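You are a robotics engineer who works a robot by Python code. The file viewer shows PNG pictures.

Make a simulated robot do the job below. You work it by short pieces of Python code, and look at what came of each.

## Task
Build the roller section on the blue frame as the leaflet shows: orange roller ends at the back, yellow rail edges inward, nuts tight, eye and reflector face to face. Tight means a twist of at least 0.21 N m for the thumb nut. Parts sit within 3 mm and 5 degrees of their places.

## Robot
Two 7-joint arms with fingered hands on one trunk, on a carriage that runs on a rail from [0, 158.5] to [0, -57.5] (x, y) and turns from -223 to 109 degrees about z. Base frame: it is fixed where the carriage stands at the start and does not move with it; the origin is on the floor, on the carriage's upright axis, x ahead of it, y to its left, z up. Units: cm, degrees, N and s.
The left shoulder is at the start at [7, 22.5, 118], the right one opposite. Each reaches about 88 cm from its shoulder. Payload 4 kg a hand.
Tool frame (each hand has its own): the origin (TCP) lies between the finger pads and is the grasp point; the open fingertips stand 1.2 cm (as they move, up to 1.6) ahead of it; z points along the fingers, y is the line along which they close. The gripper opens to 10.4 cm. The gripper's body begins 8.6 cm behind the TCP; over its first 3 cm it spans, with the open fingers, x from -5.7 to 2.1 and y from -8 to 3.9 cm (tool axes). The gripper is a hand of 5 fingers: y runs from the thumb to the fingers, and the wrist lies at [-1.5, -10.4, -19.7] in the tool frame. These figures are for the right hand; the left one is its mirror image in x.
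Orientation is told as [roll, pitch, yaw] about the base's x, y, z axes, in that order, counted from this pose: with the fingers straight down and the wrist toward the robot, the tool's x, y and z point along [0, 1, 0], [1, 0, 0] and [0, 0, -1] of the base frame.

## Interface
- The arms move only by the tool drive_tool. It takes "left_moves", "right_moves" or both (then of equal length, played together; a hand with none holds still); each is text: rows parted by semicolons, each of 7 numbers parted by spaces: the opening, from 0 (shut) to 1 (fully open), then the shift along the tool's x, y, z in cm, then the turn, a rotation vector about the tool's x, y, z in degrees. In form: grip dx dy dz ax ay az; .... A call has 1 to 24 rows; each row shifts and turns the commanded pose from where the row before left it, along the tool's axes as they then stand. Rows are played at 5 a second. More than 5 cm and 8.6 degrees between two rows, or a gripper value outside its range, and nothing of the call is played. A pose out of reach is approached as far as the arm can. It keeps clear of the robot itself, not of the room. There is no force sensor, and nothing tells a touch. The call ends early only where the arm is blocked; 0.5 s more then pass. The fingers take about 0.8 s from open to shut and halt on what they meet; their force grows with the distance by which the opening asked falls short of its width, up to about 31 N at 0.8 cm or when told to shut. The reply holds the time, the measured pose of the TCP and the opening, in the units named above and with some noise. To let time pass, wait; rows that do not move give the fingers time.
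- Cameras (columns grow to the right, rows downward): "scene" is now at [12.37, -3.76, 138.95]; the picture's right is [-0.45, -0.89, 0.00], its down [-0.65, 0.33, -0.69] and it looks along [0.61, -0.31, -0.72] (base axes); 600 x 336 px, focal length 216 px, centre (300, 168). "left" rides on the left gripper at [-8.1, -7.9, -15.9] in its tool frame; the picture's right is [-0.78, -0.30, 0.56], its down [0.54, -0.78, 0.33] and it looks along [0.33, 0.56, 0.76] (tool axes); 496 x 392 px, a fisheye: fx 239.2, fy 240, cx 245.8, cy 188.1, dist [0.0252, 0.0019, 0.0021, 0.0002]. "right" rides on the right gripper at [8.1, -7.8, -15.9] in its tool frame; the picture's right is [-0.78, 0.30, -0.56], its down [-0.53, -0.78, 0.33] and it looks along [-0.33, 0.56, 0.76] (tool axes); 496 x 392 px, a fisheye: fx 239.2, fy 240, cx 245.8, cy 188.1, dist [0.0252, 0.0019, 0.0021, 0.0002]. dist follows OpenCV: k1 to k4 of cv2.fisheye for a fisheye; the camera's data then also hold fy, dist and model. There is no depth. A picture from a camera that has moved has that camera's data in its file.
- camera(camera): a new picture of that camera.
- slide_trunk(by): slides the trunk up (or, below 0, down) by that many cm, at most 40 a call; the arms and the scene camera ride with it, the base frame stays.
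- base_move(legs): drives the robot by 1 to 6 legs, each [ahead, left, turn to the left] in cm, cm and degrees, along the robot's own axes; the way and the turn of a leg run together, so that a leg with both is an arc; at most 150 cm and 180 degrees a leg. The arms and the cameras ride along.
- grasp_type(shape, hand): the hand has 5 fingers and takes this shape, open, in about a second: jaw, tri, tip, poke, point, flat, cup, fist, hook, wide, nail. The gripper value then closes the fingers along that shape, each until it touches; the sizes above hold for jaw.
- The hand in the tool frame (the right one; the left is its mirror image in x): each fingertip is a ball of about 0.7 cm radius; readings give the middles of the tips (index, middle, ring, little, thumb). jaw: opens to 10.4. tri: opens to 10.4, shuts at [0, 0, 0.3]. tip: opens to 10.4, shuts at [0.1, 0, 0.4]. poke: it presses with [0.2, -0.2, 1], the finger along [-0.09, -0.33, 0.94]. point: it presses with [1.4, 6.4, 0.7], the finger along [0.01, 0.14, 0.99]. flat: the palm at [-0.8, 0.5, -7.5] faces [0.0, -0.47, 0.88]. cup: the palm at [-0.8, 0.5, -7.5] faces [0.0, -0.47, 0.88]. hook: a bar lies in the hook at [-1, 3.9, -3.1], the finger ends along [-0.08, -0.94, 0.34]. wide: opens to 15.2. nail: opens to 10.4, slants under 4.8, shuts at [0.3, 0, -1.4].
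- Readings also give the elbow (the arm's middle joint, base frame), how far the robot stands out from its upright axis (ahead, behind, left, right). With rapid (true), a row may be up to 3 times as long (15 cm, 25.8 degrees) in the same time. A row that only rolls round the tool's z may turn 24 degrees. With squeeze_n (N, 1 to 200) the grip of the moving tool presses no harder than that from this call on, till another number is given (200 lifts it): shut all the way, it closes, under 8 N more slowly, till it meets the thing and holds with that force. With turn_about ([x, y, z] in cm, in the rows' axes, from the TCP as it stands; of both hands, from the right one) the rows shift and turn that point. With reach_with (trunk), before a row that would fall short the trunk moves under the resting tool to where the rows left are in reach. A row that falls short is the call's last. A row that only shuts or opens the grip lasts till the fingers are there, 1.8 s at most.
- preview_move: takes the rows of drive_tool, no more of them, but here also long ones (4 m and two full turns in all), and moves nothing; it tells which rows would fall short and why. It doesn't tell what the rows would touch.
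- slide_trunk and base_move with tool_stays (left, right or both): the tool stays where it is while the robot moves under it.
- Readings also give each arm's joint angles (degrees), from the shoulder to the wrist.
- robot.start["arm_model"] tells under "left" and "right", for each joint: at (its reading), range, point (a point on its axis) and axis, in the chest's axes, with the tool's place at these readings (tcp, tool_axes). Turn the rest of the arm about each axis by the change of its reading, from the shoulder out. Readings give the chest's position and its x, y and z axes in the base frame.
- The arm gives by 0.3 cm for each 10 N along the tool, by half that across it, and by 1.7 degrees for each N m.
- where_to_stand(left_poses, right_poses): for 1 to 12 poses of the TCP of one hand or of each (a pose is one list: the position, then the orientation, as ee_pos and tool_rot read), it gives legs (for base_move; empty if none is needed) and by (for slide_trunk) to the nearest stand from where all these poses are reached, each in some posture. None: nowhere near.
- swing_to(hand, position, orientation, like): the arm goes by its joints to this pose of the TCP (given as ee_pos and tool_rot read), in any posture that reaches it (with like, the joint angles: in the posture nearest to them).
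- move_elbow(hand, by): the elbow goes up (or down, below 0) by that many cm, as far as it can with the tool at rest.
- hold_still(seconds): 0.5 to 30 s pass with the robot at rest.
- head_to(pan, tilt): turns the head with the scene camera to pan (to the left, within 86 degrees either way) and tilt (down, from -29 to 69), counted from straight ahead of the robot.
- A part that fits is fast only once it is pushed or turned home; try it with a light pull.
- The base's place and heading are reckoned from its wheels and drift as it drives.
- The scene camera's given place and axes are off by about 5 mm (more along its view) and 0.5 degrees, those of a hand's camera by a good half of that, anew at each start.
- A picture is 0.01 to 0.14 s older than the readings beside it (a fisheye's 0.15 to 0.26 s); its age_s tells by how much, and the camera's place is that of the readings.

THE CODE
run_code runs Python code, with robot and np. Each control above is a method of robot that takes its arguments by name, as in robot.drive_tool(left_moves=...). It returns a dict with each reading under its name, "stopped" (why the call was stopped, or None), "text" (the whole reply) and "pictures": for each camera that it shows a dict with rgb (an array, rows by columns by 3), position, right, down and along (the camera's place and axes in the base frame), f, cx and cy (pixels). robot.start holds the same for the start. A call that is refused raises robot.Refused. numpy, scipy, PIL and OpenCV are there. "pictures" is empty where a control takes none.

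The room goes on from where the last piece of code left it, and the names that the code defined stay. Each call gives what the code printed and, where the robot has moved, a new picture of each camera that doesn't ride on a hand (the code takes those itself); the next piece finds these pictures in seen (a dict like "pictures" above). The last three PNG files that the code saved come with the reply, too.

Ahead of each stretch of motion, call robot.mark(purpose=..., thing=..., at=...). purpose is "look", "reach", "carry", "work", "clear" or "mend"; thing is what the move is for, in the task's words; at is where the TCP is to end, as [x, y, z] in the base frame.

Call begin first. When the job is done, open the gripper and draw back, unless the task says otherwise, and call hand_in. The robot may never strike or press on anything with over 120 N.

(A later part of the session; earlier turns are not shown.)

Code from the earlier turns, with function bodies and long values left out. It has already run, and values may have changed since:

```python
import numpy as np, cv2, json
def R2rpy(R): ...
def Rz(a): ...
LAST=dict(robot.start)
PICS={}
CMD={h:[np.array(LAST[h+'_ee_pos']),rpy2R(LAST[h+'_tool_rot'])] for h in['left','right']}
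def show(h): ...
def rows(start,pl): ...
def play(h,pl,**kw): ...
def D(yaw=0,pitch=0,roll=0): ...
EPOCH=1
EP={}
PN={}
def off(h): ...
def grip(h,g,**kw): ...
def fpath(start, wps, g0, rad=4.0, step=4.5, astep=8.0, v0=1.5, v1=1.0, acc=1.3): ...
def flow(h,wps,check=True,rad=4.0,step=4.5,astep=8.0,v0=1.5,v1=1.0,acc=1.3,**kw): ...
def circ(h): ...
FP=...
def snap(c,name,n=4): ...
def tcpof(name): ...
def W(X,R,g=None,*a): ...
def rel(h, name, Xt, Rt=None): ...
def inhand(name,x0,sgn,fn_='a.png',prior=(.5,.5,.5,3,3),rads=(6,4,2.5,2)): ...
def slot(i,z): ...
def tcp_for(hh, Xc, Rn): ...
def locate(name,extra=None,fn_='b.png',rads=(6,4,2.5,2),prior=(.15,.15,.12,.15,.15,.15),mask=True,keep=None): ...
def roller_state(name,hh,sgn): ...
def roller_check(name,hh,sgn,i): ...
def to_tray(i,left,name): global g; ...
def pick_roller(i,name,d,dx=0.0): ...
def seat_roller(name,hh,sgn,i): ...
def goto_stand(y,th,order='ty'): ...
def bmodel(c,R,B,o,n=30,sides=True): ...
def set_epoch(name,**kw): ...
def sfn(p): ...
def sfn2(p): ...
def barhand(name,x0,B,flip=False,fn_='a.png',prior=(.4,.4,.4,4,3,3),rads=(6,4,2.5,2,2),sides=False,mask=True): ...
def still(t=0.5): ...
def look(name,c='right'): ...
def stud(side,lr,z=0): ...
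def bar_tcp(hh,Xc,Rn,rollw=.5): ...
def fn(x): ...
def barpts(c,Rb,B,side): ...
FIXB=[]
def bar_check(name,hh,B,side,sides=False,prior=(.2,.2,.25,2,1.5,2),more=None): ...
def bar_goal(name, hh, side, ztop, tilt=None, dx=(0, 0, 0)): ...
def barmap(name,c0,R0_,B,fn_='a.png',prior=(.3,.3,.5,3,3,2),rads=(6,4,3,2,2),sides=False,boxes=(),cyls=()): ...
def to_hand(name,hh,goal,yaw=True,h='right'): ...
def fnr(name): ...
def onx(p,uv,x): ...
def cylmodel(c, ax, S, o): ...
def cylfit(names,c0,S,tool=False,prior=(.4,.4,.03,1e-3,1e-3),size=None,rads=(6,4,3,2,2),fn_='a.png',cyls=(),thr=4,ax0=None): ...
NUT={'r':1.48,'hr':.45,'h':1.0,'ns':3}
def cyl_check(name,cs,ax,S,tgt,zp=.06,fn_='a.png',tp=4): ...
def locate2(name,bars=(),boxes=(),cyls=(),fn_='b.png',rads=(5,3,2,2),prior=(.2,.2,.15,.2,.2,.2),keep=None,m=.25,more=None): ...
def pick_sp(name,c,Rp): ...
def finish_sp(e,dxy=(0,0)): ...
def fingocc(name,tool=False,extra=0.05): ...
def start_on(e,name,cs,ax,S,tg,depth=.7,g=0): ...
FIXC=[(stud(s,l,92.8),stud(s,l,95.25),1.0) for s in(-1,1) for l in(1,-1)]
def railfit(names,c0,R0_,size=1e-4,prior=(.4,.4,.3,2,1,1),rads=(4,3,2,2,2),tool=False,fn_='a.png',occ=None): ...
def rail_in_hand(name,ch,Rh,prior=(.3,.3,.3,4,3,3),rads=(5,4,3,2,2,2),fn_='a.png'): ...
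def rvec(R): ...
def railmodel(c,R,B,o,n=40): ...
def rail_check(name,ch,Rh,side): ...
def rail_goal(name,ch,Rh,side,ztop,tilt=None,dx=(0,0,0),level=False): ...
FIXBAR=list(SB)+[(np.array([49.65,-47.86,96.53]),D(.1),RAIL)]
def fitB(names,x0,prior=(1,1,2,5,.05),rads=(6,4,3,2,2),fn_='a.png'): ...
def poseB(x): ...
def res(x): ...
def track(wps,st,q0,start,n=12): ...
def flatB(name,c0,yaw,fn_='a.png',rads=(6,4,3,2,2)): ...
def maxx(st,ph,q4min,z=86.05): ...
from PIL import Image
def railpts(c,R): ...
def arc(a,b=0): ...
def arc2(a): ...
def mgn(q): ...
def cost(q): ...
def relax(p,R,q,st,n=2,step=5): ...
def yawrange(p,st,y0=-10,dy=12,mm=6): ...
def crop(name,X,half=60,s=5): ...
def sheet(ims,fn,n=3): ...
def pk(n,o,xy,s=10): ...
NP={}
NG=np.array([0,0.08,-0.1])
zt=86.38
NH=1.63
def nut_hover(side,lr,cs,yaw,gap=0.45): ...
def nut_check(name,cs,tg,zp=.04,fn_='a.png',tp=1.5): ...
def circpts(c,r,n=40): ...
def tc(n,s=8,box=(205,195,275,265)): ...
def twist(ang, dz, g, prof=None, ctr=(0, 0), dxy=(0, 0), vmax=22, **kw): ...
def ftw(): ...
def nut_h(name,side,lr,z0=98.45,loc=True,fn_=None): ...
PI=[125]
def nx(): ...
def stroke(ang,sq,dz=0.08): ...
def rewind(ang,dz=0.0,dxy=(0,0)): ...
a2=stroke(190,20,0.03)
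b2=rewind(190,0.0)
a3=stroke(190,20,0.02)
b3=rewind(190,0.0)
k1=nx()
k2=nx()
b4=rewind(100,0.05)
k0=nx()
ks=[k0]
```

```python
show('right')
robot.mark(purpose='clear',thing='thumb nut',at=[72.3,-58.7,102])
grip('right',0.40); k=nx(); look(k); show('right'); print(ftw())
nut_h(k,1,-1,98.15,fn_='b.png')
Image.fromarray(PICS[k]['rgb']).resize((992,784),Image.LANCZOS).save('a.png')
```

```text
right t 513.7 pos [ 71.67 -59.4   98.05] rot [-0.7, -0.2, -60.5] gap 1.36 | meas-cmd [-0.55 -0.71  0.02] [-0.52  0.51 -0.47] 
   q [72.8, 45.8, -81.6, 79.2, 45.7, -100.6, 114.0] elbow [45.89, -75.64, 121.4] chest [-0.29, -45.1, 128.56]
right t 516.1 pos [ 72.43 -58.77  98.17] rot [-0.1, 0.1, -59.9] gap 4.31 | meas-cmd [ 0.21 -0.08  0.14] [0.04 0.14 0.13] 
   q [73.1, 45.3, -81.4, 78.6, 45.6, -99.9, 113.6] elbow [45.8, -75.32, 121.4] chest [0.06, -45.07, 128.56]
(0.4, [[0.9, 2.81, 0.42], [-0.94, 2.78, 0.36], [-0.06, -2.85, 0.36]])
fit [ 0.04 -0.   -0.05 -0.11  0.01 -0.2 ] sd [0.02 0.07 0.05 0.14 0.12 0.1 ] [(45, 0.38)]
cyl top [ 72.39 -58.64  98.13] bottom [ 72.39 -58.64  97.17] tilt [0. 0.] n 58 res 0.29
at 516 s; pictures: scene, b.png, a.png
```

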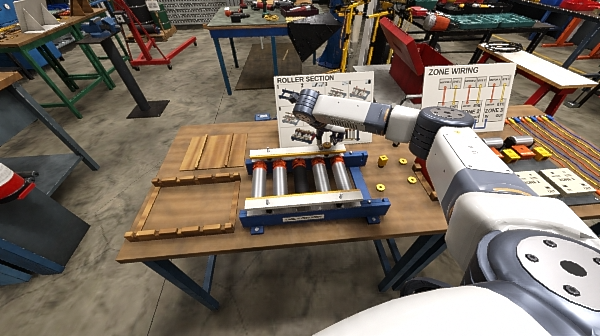

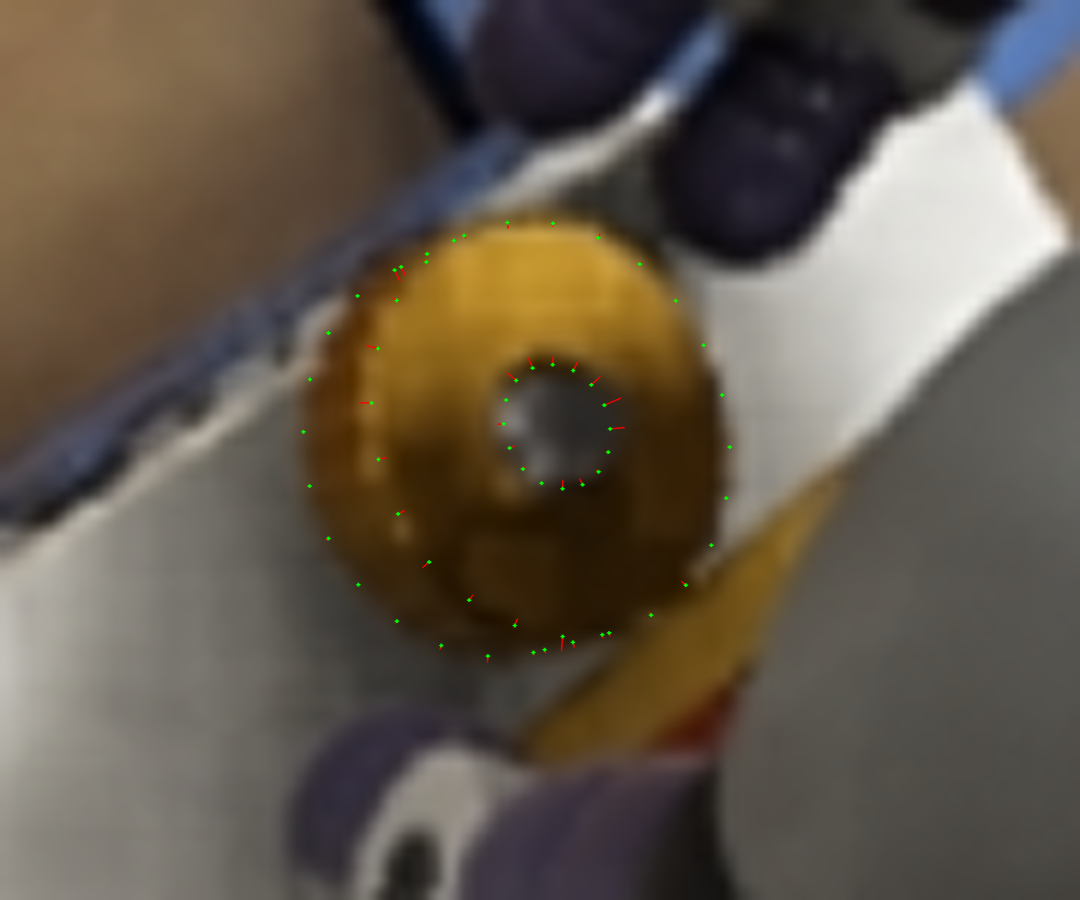

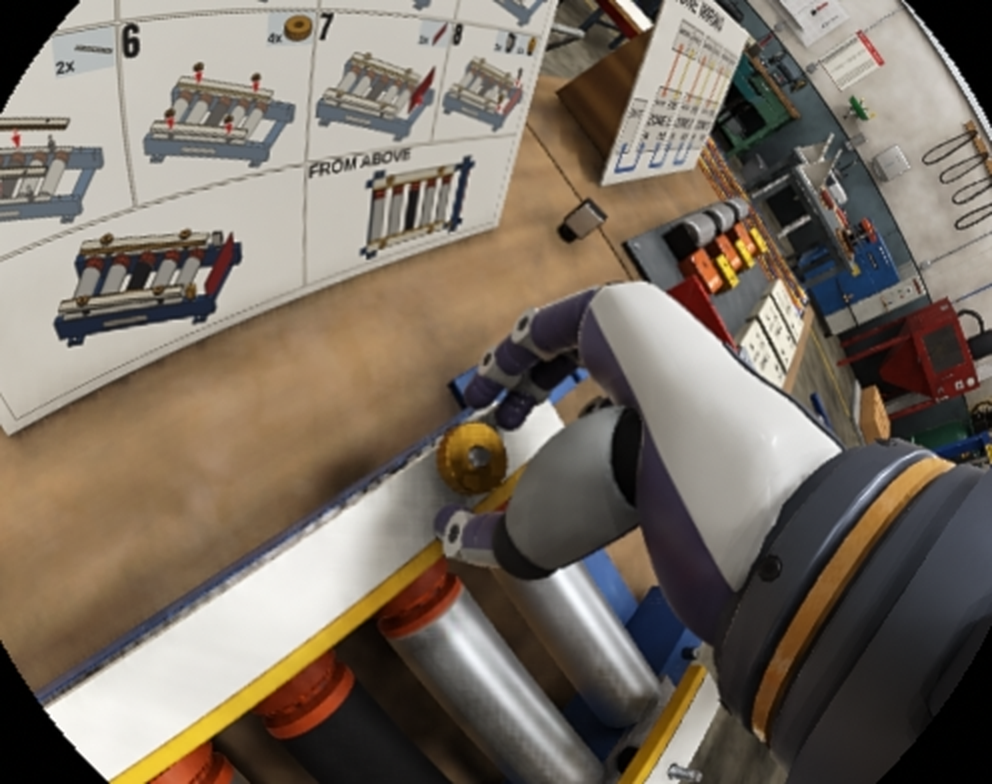

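```python
s=stud(1,-1,98.2)
for n in ['R122','R124','R126','R128','R130','R132','R134','R136','R138','R139','R140','R141','R142','R143','R144','R145']:
    import io,contextlib
    with contextlib.redirect_stdout(io.StringIO()):
        PN.pop(n,None); locate2(n,FIXBAR,FIXB,FIXC+[(s,s-[0,0,NH],NUT['r'])],fn_=None,prior=(.3,.3,.2,.4,.4,.6))
    t,R=tcpof(n); rd=PICS[n]['read']; cm=PICS[n]['cmd']['right']
    print(n,'cmd',R2rpy(cm[1])[2].round(1),'read-cmd %.2f'%(rd['right_tool_rot'][2]-R2rpy(cm[1])[2]),'cam-cmd %.2f'%(R2rpy(R)[2]-R2rpy(cm[1])[2]),'pos',(t-stud(1,-1,0)).round(2),'q',rd['right_joint angles'])
```

```text
R122 cmd 90.0 read-cmd 0.03 cam-cmd 0.07 pos [ 0.08 -0.09 98.44] q [58.2, 49.7, -48.6, 56.1, 99.7, -78.7, -72.5]
R124 cmd -110.0 read-cmd -0.27 cam-cmd -0.01 pos [-0.15 -0.02 98.15] q [74.6, 29.2, -76.5, 45.6, 55.1, -115.7, 143.9]
R126 cmd -100.0 read-cmd 0.13 cam-cmd 0.01 pos [-0.2   0.14 98.33] q [72.4, 32.5, -74.3, 54.1, 50.3, -114.4, 137.4]
R128 cmd -100.0 read-cmd 0.03 cam-cmd 0.88 pos [ 0.08  0.23 98.47] q [72.3, 31.9, -73.9, 53.1, 49.7, -114.8, 137.0]
R130 cmd -100.0 read-cmd -0.17 cam-cmd -0.44 pos [-0.02  0.12 98.27] q [72.7, 32.3, -74.2, 53.7, 50.2, -114.8, 137.4]
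R132 cmd -100.0 read-cmd -0.37 cam-cmd -0.19 pos [-0.19  0.19 98.31] q [73.2, 32.3, -75.3, 53.7, 51.0, -114.9, 137.9]
R134 cmd -100.0 read-cmd -0.37 cam-cmd 0.15 pos [-0.13 -0.07 97.84] q [73.2, 32.5, -75.6, 53.8, 51.6, -114.3, 138.1]
R136 cmd -100.0 read-cmd -0.07 cam-cmd -0.49 pos [-0.01  0.31 98.29] q [73.0, 32.3, -75.1, 53.6, 50.9, -114.5, 137.6]
R138 cmd 90.0 read-cmd 0.13 cam-cmd 0.12 pos [-0.06  0.01 98.09] q [70.6, 53.6, -74.9, 56.1, 116.9, -70.6, -75.2]
R139 cmd 45.0 read-cmd 0.13 cam-cmd 0.22 pos [-0.02  0.07 98.11] q [72.6, 65.1, -84.9, 82.3, 89.3, -41.5, -8.5]
R140 cmd -100.0 read-cmd 0.13 cam-cmd 1.14 pos [-0.13 -0.06 97.98] q [72.7, 32.3, -74.6, 53.9, 50.3, -114.8, 137.4]
R141 cmd -0.0 read-cmd -0.17 cam-cmd -0.16 pos [-0.05  0.35 98.11] q [73.7, 62.3, -86.1, 93.2, 48.1, -60.5, 65.1]
R142 cmd -0.0 read-cmd -0.27 cam-cmd -0.33 pos [-0.07  0.35 98.08] q [73.7, 62.3, -86.1, 93.2, 48.1, -60.6, 65.2]
R143 cmd -30.0 read-cmd 0.53 cam-cmd 0.43 pos [-0.    0.08 97.89] q [73.9, 54.9, -85.4, 90.2, 43.2, -81.3, 93.0]
R144 cmd -60.0 read-cmd -0.47 cam-cmd -0.13 pos [-0.95 -0.46 98.01] q [72.8, 45.8, -81.6, 79.2, 45.7, -100.6, 114.0]
R145 cmd -60.0 read-cmd 0.13 cam-cmd -0.15 pos [-0.14 -0.12 98.15] q [73.1, 45.3, -81.4, 78.6, 45.6, -99.9, 113.6]
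at 516 s; pictures: none, as the robot has not moved
```

```python
FIXC.append((stud(1,-1,98.15),stud(1,-1,96.56),NUT['r']))
EP[EPOCH]=EP[EPOCH]+[0.1,0.06,0]
for n in list(PN):
    if PICS[n].get('epoch')==EPOCH: PN[n][:2]-=[0.1,0.06]
print(PICS['R145'].keys())
def to_nut(k,Rp,via,hover=2.3):
    robot.mark(purpose='reach',thing='thumb nut',at=[float(v) for v in NP[k].round(1)])
    X=np.array([*NP[k][:2],zt])-Rp@NG
    flow('right',via+[W(X+[0,0,hover],Rp,0.39)],v0=1.2,v1=0.7)
    n=nx(); look(n); show('right')
    locate2(n,FIXBAR,FIXB,FIXC)
    c,ax=cylfit(n,[*NP[k][:2],zt],NUT,prior=(.4,.4,.01,1e-3,1e-3)); t,R=tcpof(n); print(n,(R.T@(c-t)).round(2)); return n,c
x0=CMD['right'][0].copy()
n,c=to_nut('n2',D(45),[(x0+[0,0,4.5],D(-50),0.40,2.5),W([61,-74.5,101.5],D(20),0.39,7)])
```

```text
dict_keys(['position', 'right', 'down', 'along', 'f', 'cx', 'cy', 'fy', 'dist', 'model', 'age_s', 'rgb', 'cam', 'read', 'epoch', 'cmd', 'raw'])
right t 520.3 pos [ 59.9  -77.42  88.54] rot [0.2, 0.0, 45.0] gap 4.1 | meas-cmd [ 0.11 -0.05 -0.04] [0.14 0.14 0.03] 
   q [55.2, 89.1, -92.8, 90.1, 126.9, -21.7, -53.3] elbow [29.61, -93.96, 127.59] chest [-0.01, -44.98, 129.36]
fit [ 0.02  0.02 -0.04 -0.14 -0.23 -0.05] sd [0.01 0.01 0.02 0.08 0.05 0.06] [(95, 0.24)]
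cyl top [ 59.79 -77.3   86.38] bottom [ 59.79 -77.3   85.42] tilt [ 0. -0.] n 55 res 0.43 
R146 [ 0.09 -0.02  2.13]
at 520 s; pictures: scene, b.png, a.png
```

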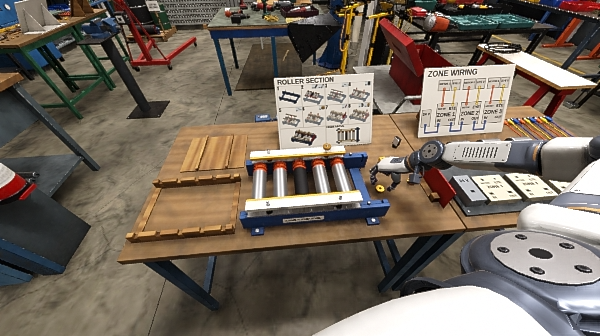

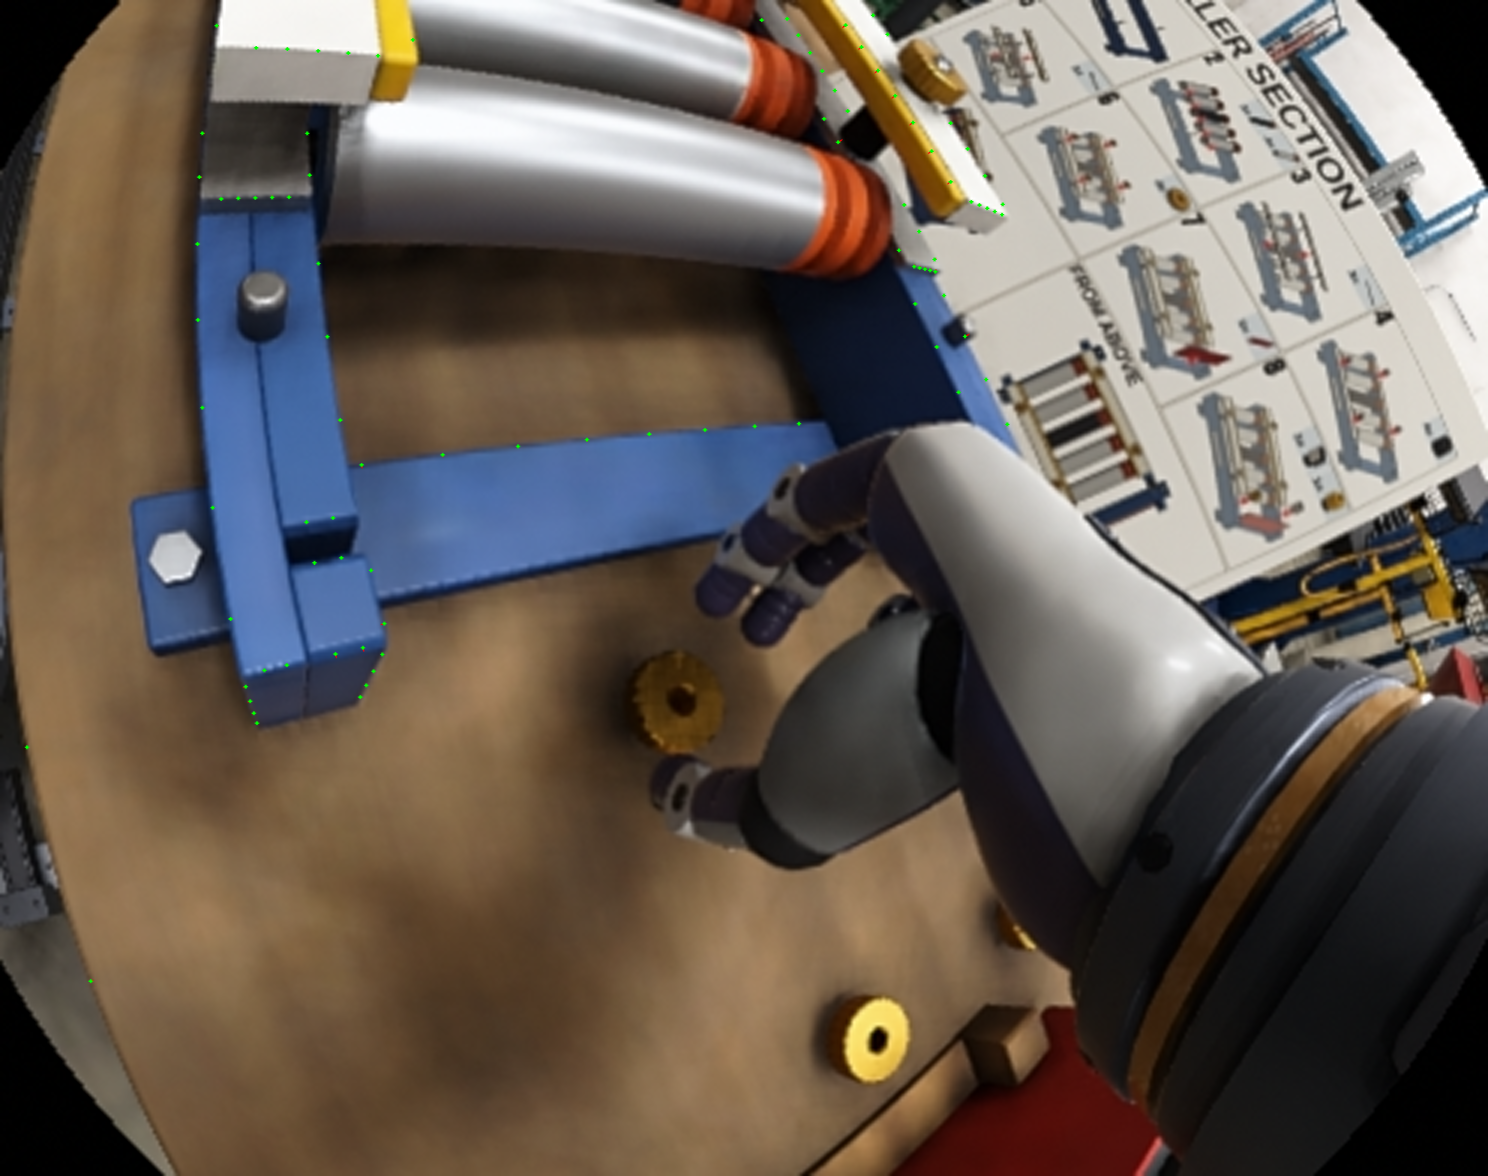

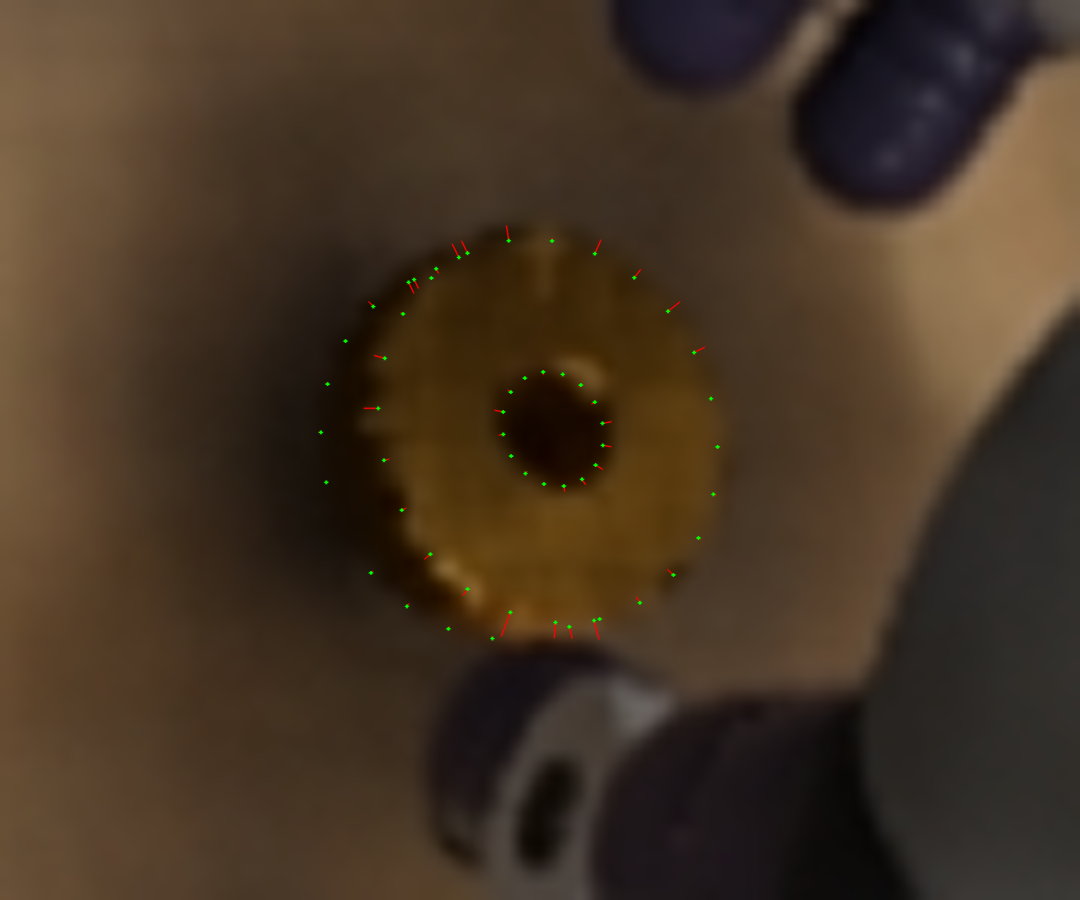

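```python
NUT.update(r=1.48)
def pick_nut(n,c,Rp):
    x,R=rel('right',n,c-Rp@NG,Rp)
    flow('right',[(x,R,0.37)],step=1.2,v0=.6,v1=.3,acc=.4)
    grip('right',0,squeeze_n=8); n=nx(); snap('right',n); show('right'); print(circ('right'))
    locate2(n,FIXBAR,FIXB,FIXC,fn_=None); t,R=tcpof(n); print(t.round(2))
    return t[2]-zt
zin=pick_nut(n,c,D(45)); print(zin)
cs=np.array([0.03,0.06,zin])
x0=CMD['right'][0].copy()
for yw in (120,150,180,210):
    X,Rp=nut_hover(-1,-1,cs,yw)
    wps=[(x0+[-1,1.5,15.5],D(45+(yw-45)*.45),0,7),W(X+[0.6,-0.9,1.2],Rp,0,1),W(X+[0,0,0.1],Rp,0)]
    pl=fpath(CMD['right'],wps,0); k=int(np.ceil(len(pl)/24)); sub=pl[::-1][::k][::-1]
    print(yw,len(pl),robot.preview_move(right_moves='; '.join(rows(CMD['right'],sub)))['text'][:250])
```

```text
right t 523.1 pos [ 59.69 -77.55  86.5 ] rot [0.1, -0.1, 45.0] gap 2.42 | meas-cmd [ 0.02 -0.17  0.15] [ 0.1  -0.07  0.01] 
   q [52.9, 87.0, -93.3, 87.7, 132.4, -19.7, -59.0] elbow [30.17, -93.63, 126.91] chest [-0.03, -44.97, 129.36]
(array([0.02, 0.  ]), np.float64(2.02))
fit [ 0.06  0.03 -0.12 -0.21 -0.19 -0.02] sd [0.01 0.02 0.02 0.09 0.06 0.05] [(89, 0.37)]
[ 59.82 -77.43  86.46]
0.07623999241067736
120 13 every row is in reach
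right fingertips at the last pose, as now bent (base frame): [[48.1, -57.7, 100.3], [49.7, -56.8, 100.3], [52.3, -58.1, 106.8], [53.3, -57.6, 107.4], [50.8, -60.5, 100.4]]
150 16 every row is in reach
right fingertips at the last pose, as now bent (base frame): [[47.8, -58.6, 100.3], [48.7, -57.0, 100.4], [51.7, -56.9, 106.9], [52.2, -56.0, 107.5], [51.6, -59.7, 100.5]]
180 20 every row is in reach
right fingertips at the last pose, as now bent (base frame): [[48.0, -59.6, 100.3], [48.0, -57.8, 100.3], [50.5, -56.2, 106.8], [50.5, -55.1, 107.4], [51.8, -58.7, 100.4]]
210 24 every row is in reach
right fingertips at the last pose, as now bent (base frame): [[48.7, -60.3, 100.4], [47.8, -58.8, 100.4], [49.2, -56.2, 106.9], [48.6, -55.2, 107.5], [51.5, -57.7, 100.5]]
at 523 s; pictures: scene
```

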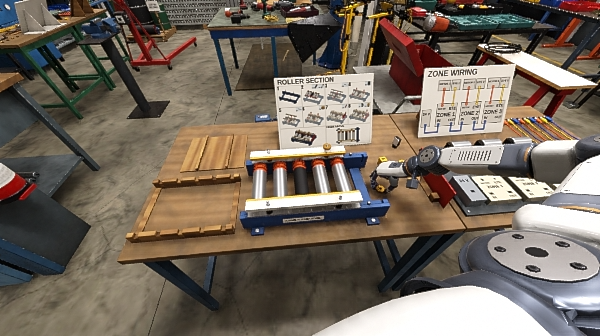

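```python
def carry_nut(side,lr,cs,yw,via,app=(0.6,-0.9,1.2)):
    X,Rp=nut_hover(side,lr,cs,yw,0.55)
    robot.mark(purpose='carry',thing='thumb nut',at=[float(v) for v in X.round(1)])
    flow('right',via+[W(X+app,Rp,0,1),W(X,Rp,0)],v0=0.8,v1=0.5)
    n=nx(); look(n); show('right'); print(LAST["right joints allow a turn about the tool's z of"])
    return nut_check(n,cs,stud(side,lr,FP['sz']))
cs,e=carry_nut(-1,-1,cs,160,[(x0+[-1,1.5,15.5],D(97),0,7)])
```

```text
right t 527.8 pos [ 49.78 -58.69 100.7 ] rot [-0.1, 0.0, 160.1] gap 2.43 | meas-cmd [ 0.02 -0.03  0.09] [ 0.09 -0.03  0.13] 
   q [75.1, 65.9, -85.8, 98.5, 118.2, -92.2, -107.2] elbow [40.33, -85.55, 125.53] chest [0.07, -45.05, 129.28]
[240.0, -90.0]
cyl top [0.13 0.01 0.11] bottom [ 0.14 -0.01  1.07] tilt [1.2 0.5] n 49 res 0.52 
fit [-0.03 -0.06 -0.08  0.17 -0.02 -0.01] sd [0.02 0.02 0.03 0.07 0.09 0.04] [(74, 0.15)]
PN [-0.03 -0.06 -0.08  0.17 -0.02 -0.01] bottom-target [ 0.09 -0.18  0.51] tool [ -0.2  -0.  160.1]
at 528 s; pictures: scene, a.png, b.png
```

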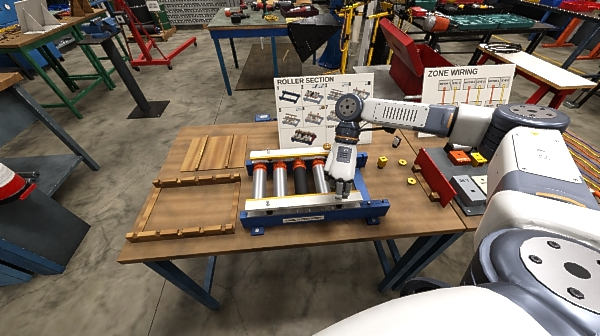

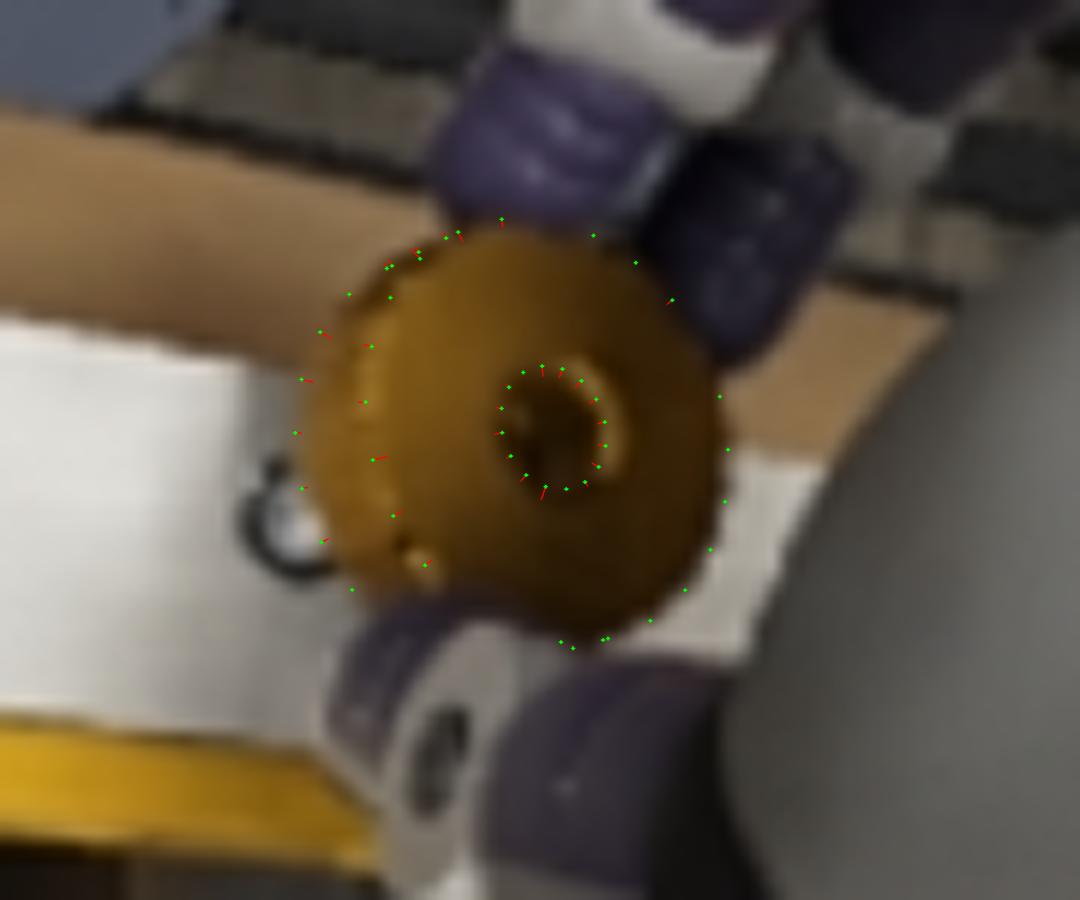

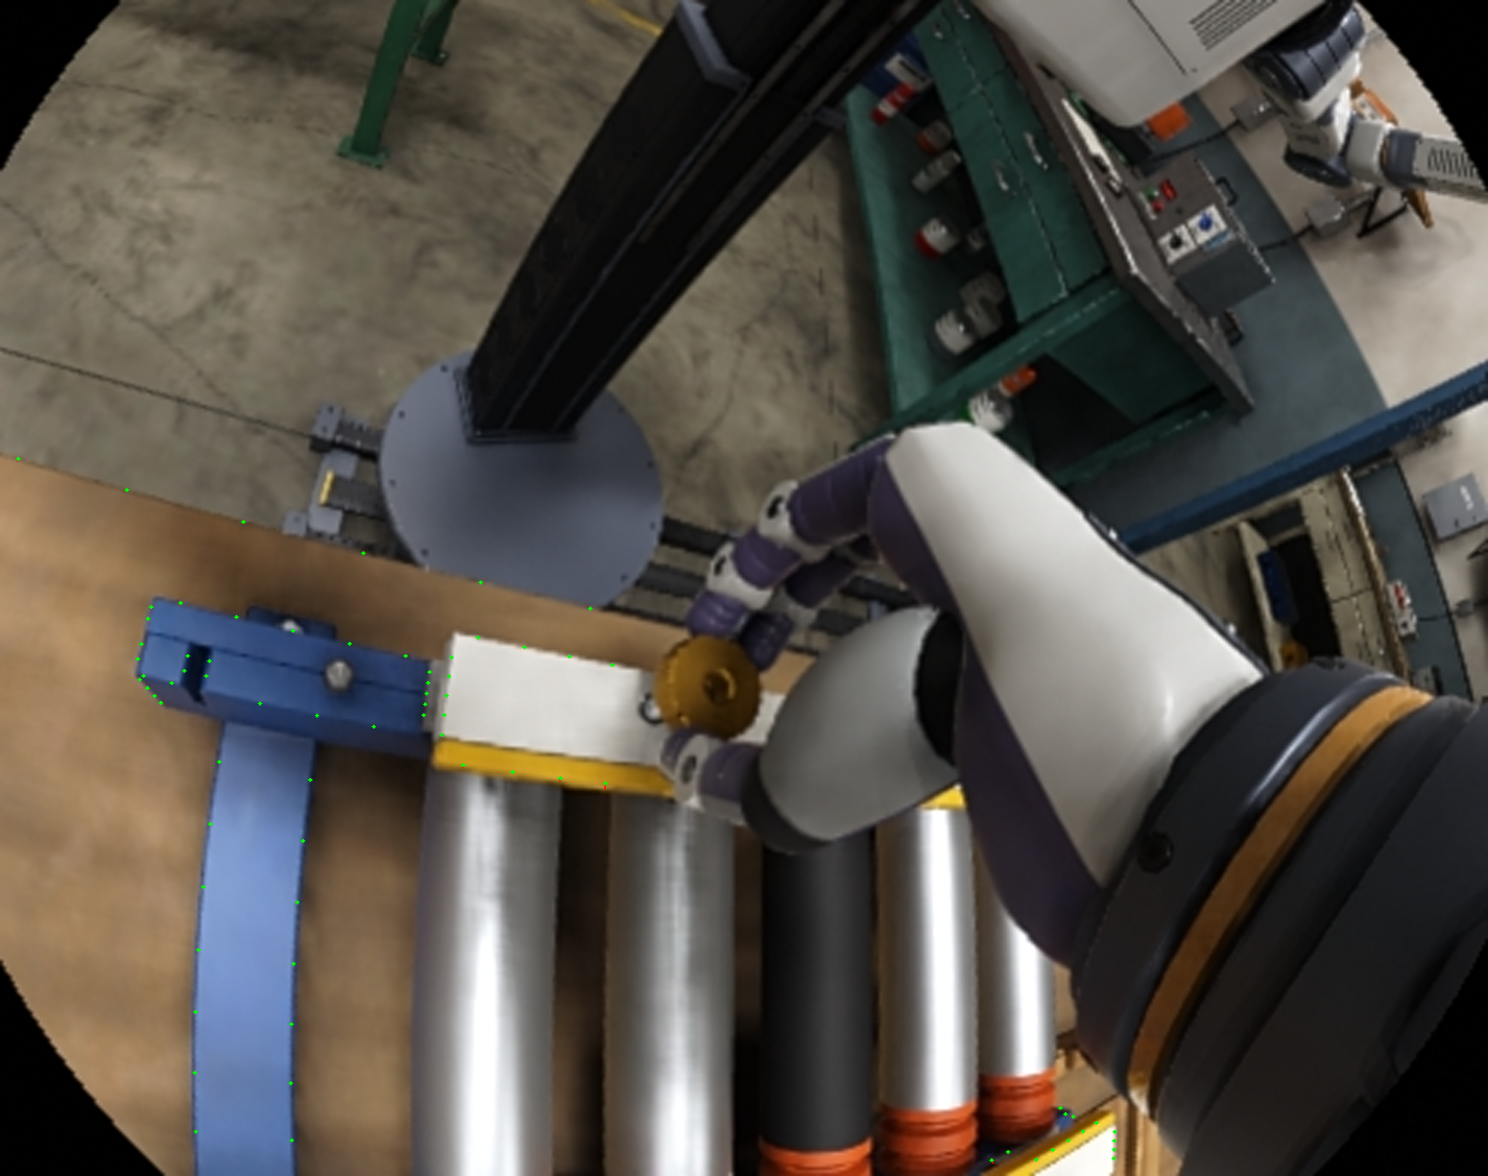

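```python
NUT.update(r=1.46)
def nut_start(side,lr,cs,e,depth=0.35,g=0):
    x0,R0_=CMD['right'][0].copy(),CMD['right'][1].copy()
    flow('right',[(x0+[-e[0],-e[1],-max(e[2]-0.35,0.05)],R0_,g,.1),(x0+[-e[0],-e[1],-e[2]-depth],R0_,g)],step=.35,v0=.2,v1=.2,acc=.1)
    n=nx(); look(n); show('right'); cs2,e2=nut_check(n,cs,stud(side,lr,FP['sz']),zp=.06,fn_=None)
    sheet([tc('R%d'%(PI[0]-1)),tc(n)],'b.png',2); return cs2,e2
cs2,e2=nut_start(-1,-1,cs,e)
```

```text
right t 529.5 pos [ 49.56 -58.6   99.89] rot [-0.1, 0.0, 160.1] gap 2.25 | meas-cmd [-0.1  -0.12  0.15] [ 0.09 -0.03  0.13] 
   q [74.2, 65.6, -86.0, 98.3, 117.7, -91.3, -107.5] elbow [40.63, -85.59, 125.07] chest [0.06, -45.06, 129.28]
cyl top [ 0.16 -0.01  0.11] bottom [ 0.16 -0.    1.07] tilt [-0.4 -0.1] n 50 res 0.28 
fit [ 0.02 -0.03 -0.12  0.13 -0.06 -0.04] sd [0.02 0.02 0.03 0.07 0.1  0.04] [(69, 0.2)]
PN [ 0.02 -0.03 -0.12  0.13 -0.06 -0.04] bottom-target [ 0.02 -0.07 -0.34] tool [ -0.2  -0.  160.1]
at 530 s; pictures: scene, b.png
```

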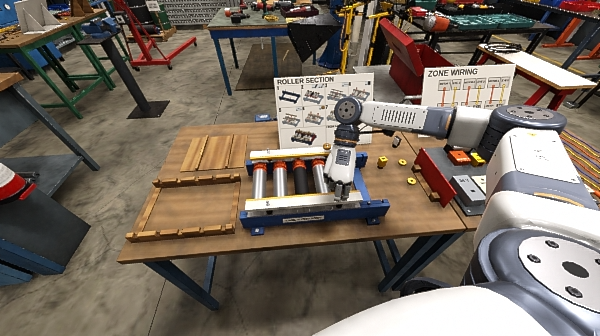

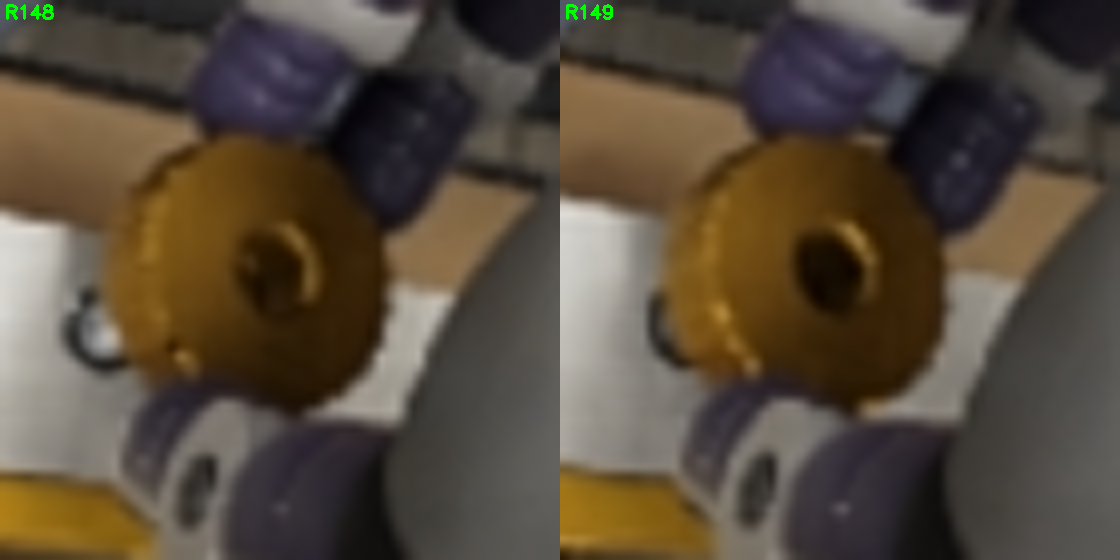

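```python
ST={}
def yawprof(ang,vmax=23.5):
    n=1
    while True:
        v=np.minimum(np.minimum(9+8*np.arange(n),8+8*np.arange(n)[::-1]),vmax)
        if v.sum()>=abs(ang): break
        n+=1
    return np.cumsum(v)/v.sum()
def spin(y1,z1,g,o1=None,pre=(),post=(),**kw):
    # about the stud axis ST['C'] from ST['y'] to yaw y1; pre/post: grip-only rows
    y0,z0,o0=ST['y'],ST['z'],ST['o']; o1=o0 if o1 is None else np.array(o1,float)
    pl=[(CMD['right'][0].copy(),CMD['right'][1].copy(),g_) for g_ in pre]
    for f in yawprof(y1-y0):
        R=ST['R']@Rz(-(y0+(y1-y0)*f-ST['y0'])); o=o0+(o1-o0)*f
        p=np.array([*ST['C'],0])-R@[o[0],o[1],0]; p[2]=z0+(z1-z0)*f; pl.append((p,R,g))
    pl+=[(pl[-1][0],pl[-1][1],g_) for g_ in post]
    ST.update(y=y1,z=z1,o=o1)
    if y1<y0 and g==0: ST['sum']+=y0-y1
    return play('right',pl,**kw)
def thumbdot(n):
    g=cv2.resize(PICS[n]['rgb'][244:268,220:248].astype(np.float32).mean(2),None,fx=4,fy=4,interpolation=cv2.INTER_CUBIC); g=np.log(g.clip(3))
    d=cv2.GaussianBlur(g,(0,0),3,sigmaY=7)-cv2.GaussianBlur(g,(0,0),11); d[:24]=9; d[-24:]=9; d[:,:20]=9; d[:,-20:]=9
    v,u=np.unravel_index(d.argmin(),d.shape); return round(220+u/4,1),round(244+v/4,1)
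print([(n,thumbdot(n)) for n in ('R123','R124','R134','R136','R138','R139','R140','R142','R143','R149')])
def nut_down(cs,e2,yw):
    x0,R0_=CMD['right'][0].copy(),CMD['right'][1].copy(); dz=1.33+e2[2]+0.2
    robot.mark(purpose='work',thing='thumb nut',at=[round(float(v),1) for v in x0-[0,0,dz+.5]])
    flow('right',[(x0+[-e2[0]*.7,-e2[1]*.7,-dz],R0_,0)],step=.45,v0=.25,v1=.15,acc=.15)
    x0=CMD['right'][0]; ST.update(C=(x0+R0_@[cs[0],cs[1],0])[:2],R=R0_,y0=yw,y=yw,z=x0[2],o=np.array(cs[:2]),sum=0,z0=x0[2]-cs[2]-0.1)
    show('right')
nut_down(cs2,e2,160)
n=nx(); snap('right',n)
spin(-70,ST['z']-0.08,0,squeeze_n=12); show('right'); n2=nx(); snap('right',n2)
sheet([tc(n),tc(n2)],'b.png',2); print(ST)
```

```text
[('R123', (np.float64(230.2), np.float64(254.8))), ('R124', (np.float64(229.2), np.float64(255.5))), ('R134', (np.float64(229.0), np.float64(253.2))), ('R136', (np.float64(230.8), np.float64(255.0))), ('R138', (np.float64(229.5), np.float64(255.8))), ('R139', (np.float64(230.2), np.float64(255.8))), ('R140', (np.float64(233.2), np.float64(256.5))), ('R142', (np.float64(230.2), np.float64(253.0))), ('R143', (np.float64(235.0), np.float64(254.5))), ('R149', (np.float64(230.5), np.float64(254.0)))]
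right t 530.8 pos [ 49.69 -58.51  98.67] rot [0.0, -0.1, 160.1] gap 2.25 | meas-cmd [ 0.04 -0.08  0.12] [0.03 0.09 0.13] 
   q [73.0, 64.9, -86.3, 97.4, 117.0, -90.4, -108.4] elbow [40.83, -85.36, 124.63] chest [-0.01, -45.0, 129.2]
right t 534.0 pos [ 49.51 -58.75  98.64] rot [0.5, -0.2, -69.7] gap 2.14 | meas-cmd [ 0.06 -0.1   0.17] [-0.02 -0.54  0.33] 
   q [76.0, 56.0, -95.4, 124.3, 61.2, -115.6, 160.0] elbow [43.47, -80.76, 124.32] chest [-0.11, -45.18, 129.22]
{'C': array([ 49.60183653, -58.58848764]), 'R': array([[-0.34249127, -0.93952101,  0.        ],
       [-0.93952101,  0.34249127,  0.        ],
       [ 0.        ,  0.        , -1.        ]]), 'y0': 160, 'y': -70, 'z': np.float64(98.4697340824611), 'o': array([ 0.16279927, -0.00868516]), 'sum': 230, 'z0': np.float64(98.33515891822324)}
at 534 s; pictures: scene, b.png
```

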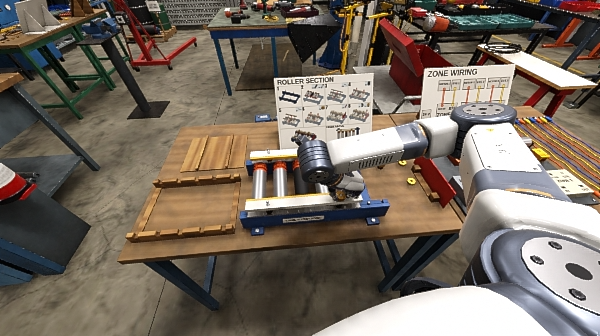

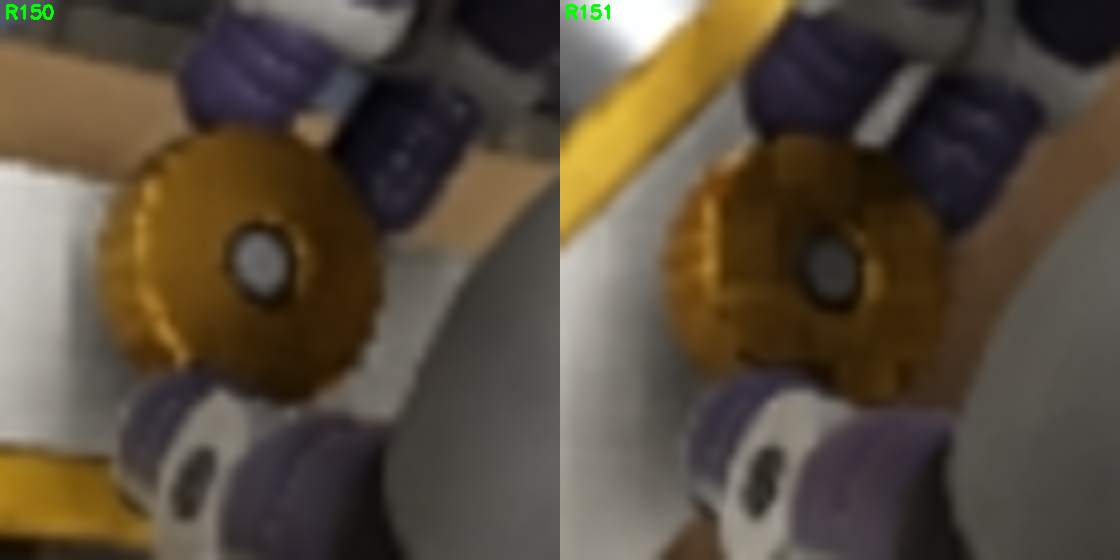

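```python
NO=(0.03,0.06)
def cycle(side,lr,ya,yb,z,sq=12,meas_=True):
    spin(ya,z+0.03,0.37,o1=NO,pre=(0.37,))
    n=nx(); snap('right',n); q0=LAST['right_joint angles']; o0=off('right').round(2)
    if meas_:
        with contextlib.redirect_stdout(io.StringIO()): h=nut_h(n,side,lr,98.4)
        t,R=tcpof(n); print(n,'sum',ST['sum'],'nut top %.2f'%h,'tcp-stud',(t-stud(side,lr,0)).round(2),'off',o0,q0)
    spin(yb,z-0.04,0,pre=(0,),squeeze_n=sq); n2=nx(); snap('right',n2)
    print('   end',n2,'sum',ST['sum'],'thumb',thumbdot(n2),ftw()[0],'off',off('right').round(2),'gap',LAST['right_finger_gap'],LAST['right_joint angles'],'t',LAST['time']); return n,n2
print(LAST["right joints allow a turn about the tool's z of"])
print(robot.preview_move(right_moves='; '.join(['0.37 0 0 0 0 0 -22.7']*13+['0.37 0 0 0 0 0 26']*11))['text'][:300])
ns=list(cycle(-1,-1,225,-62,98.37))
sheet([tc(n,6) for n in ns],'b.png',2)
```

```text
[10.0, -320.0]
every row is in reach
right fingertips at the last pose, as now bent (base frame): [[51.2, -59.8, 98.1], [49.6, -60.6, 98.1], [47.2, -59.6, 105.1], [46.0, -60.0, 105.5], [48.6, -57.0, 98.2]]
R152 sum 230 nut top 98.52 tcp-stud [-0.17  0.13 98.12] off [0.09 0.03 0.03] [88.5, 51.7, -107.5, 102.0, 102.2, -105.0, -152.5]
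   end R153 sum 517 thumb (np.float64(231.8), np.float64(257.0)) 1.0 off [ 0.07 -0.1   0.12] gap 2.32 [76.5, 57.2, -97.6, 126.6, 56.6, -112.9, 153.7] t 543.8
at 544 s; pictures: scene, b.png
```

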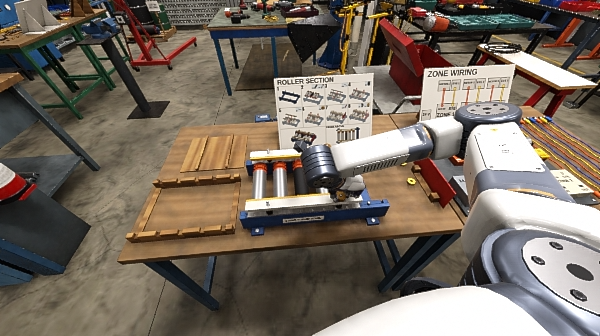

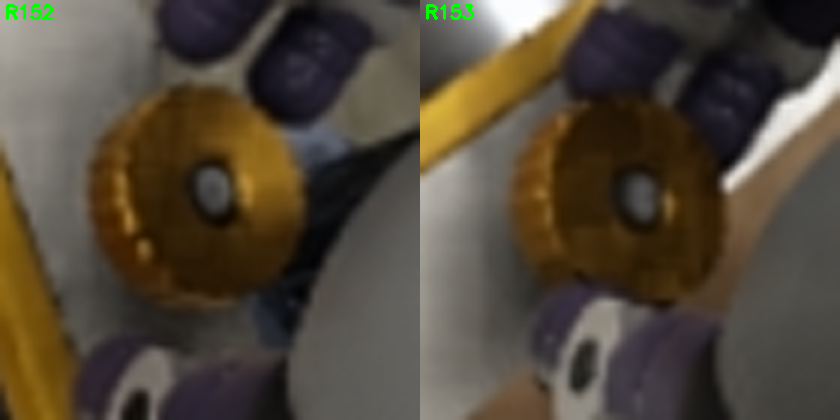

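```python
ns=list(cycle(-1,-1,225,-62,98.35))+list(cycle(-1,-1,225,-62,98.27))
sheet([tc(n,6) for n in ns],'b.png',4)
```

```text
R154 sum 517 nut top 98.44 tcp-stud [-0.08  0.22 98.14] off [ 0.14 -0.07  0.03] [90.3, 51.4, -109.9, 101.9, 103.0, -103.6, -152.6]
   end R155 sum 804 thumb (np.float64(231.0), np.float64(255.5)) 1.9 off [0.01 0.04 0.04] gap 2.51 [76.6, 57.4, -97.7, 126.6, 56.7, -112.3, 153.6] t 553.0
R156 sum 804 nut top 98.35 tcp-stud [-0.1   0.04 97.85] off [ 0.12 -0.06 -0.13] [89.0, 51.3, -109.2, 101.5, 102.1, -103.7, -152.9]
   end R157 sum 1091 thumb (np.float64(231.5), np.float64(256.8)) 2.9 off [ 0.25 -0.01  0.07] gap 2.33 [74.5, 57.0, -96.8, 125.8, 54.8, -112.7, 153.1] t 562.3
at 562 s; pictures: scene, b.png
```

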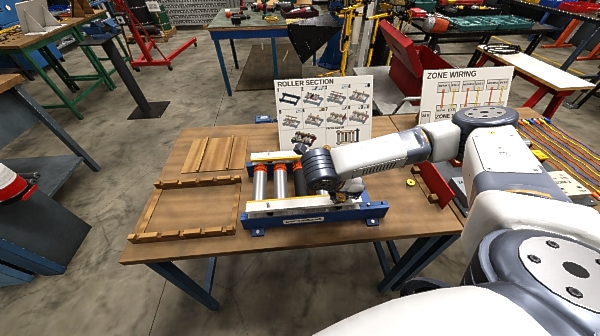

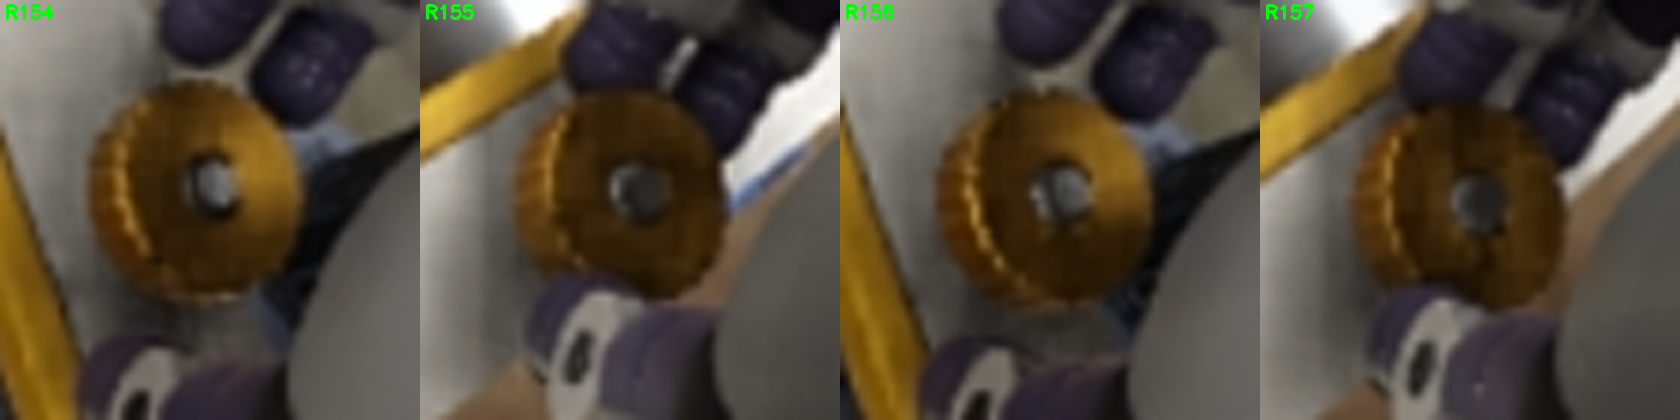

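```python
ns=list(cycle(-1,-1,225,-62,98.22))
sheet([tc(n,6) for n in ['R157']+ns],'b.png',3)
```

```text
R158 sum 1091 nut top 98.26 tcp-stud [ 0.03  0.07 97.84] off [ 0.27 -0.11 -0.12] [88.0, 51.4, -108.4, 101.2, 101.5, -103.8, -153.1]
   end R159 sum 1378 thumb (np.float64(231.8), np.float64(257.2)) 3.5 off [ 0.22  0.03 -0.19] gap 2.47 [77.4, 56.8, -99.6, 125.8, 56.4, -111.5, 154.1] t 571.9
at 572 s; pictures: scene, b.png
```

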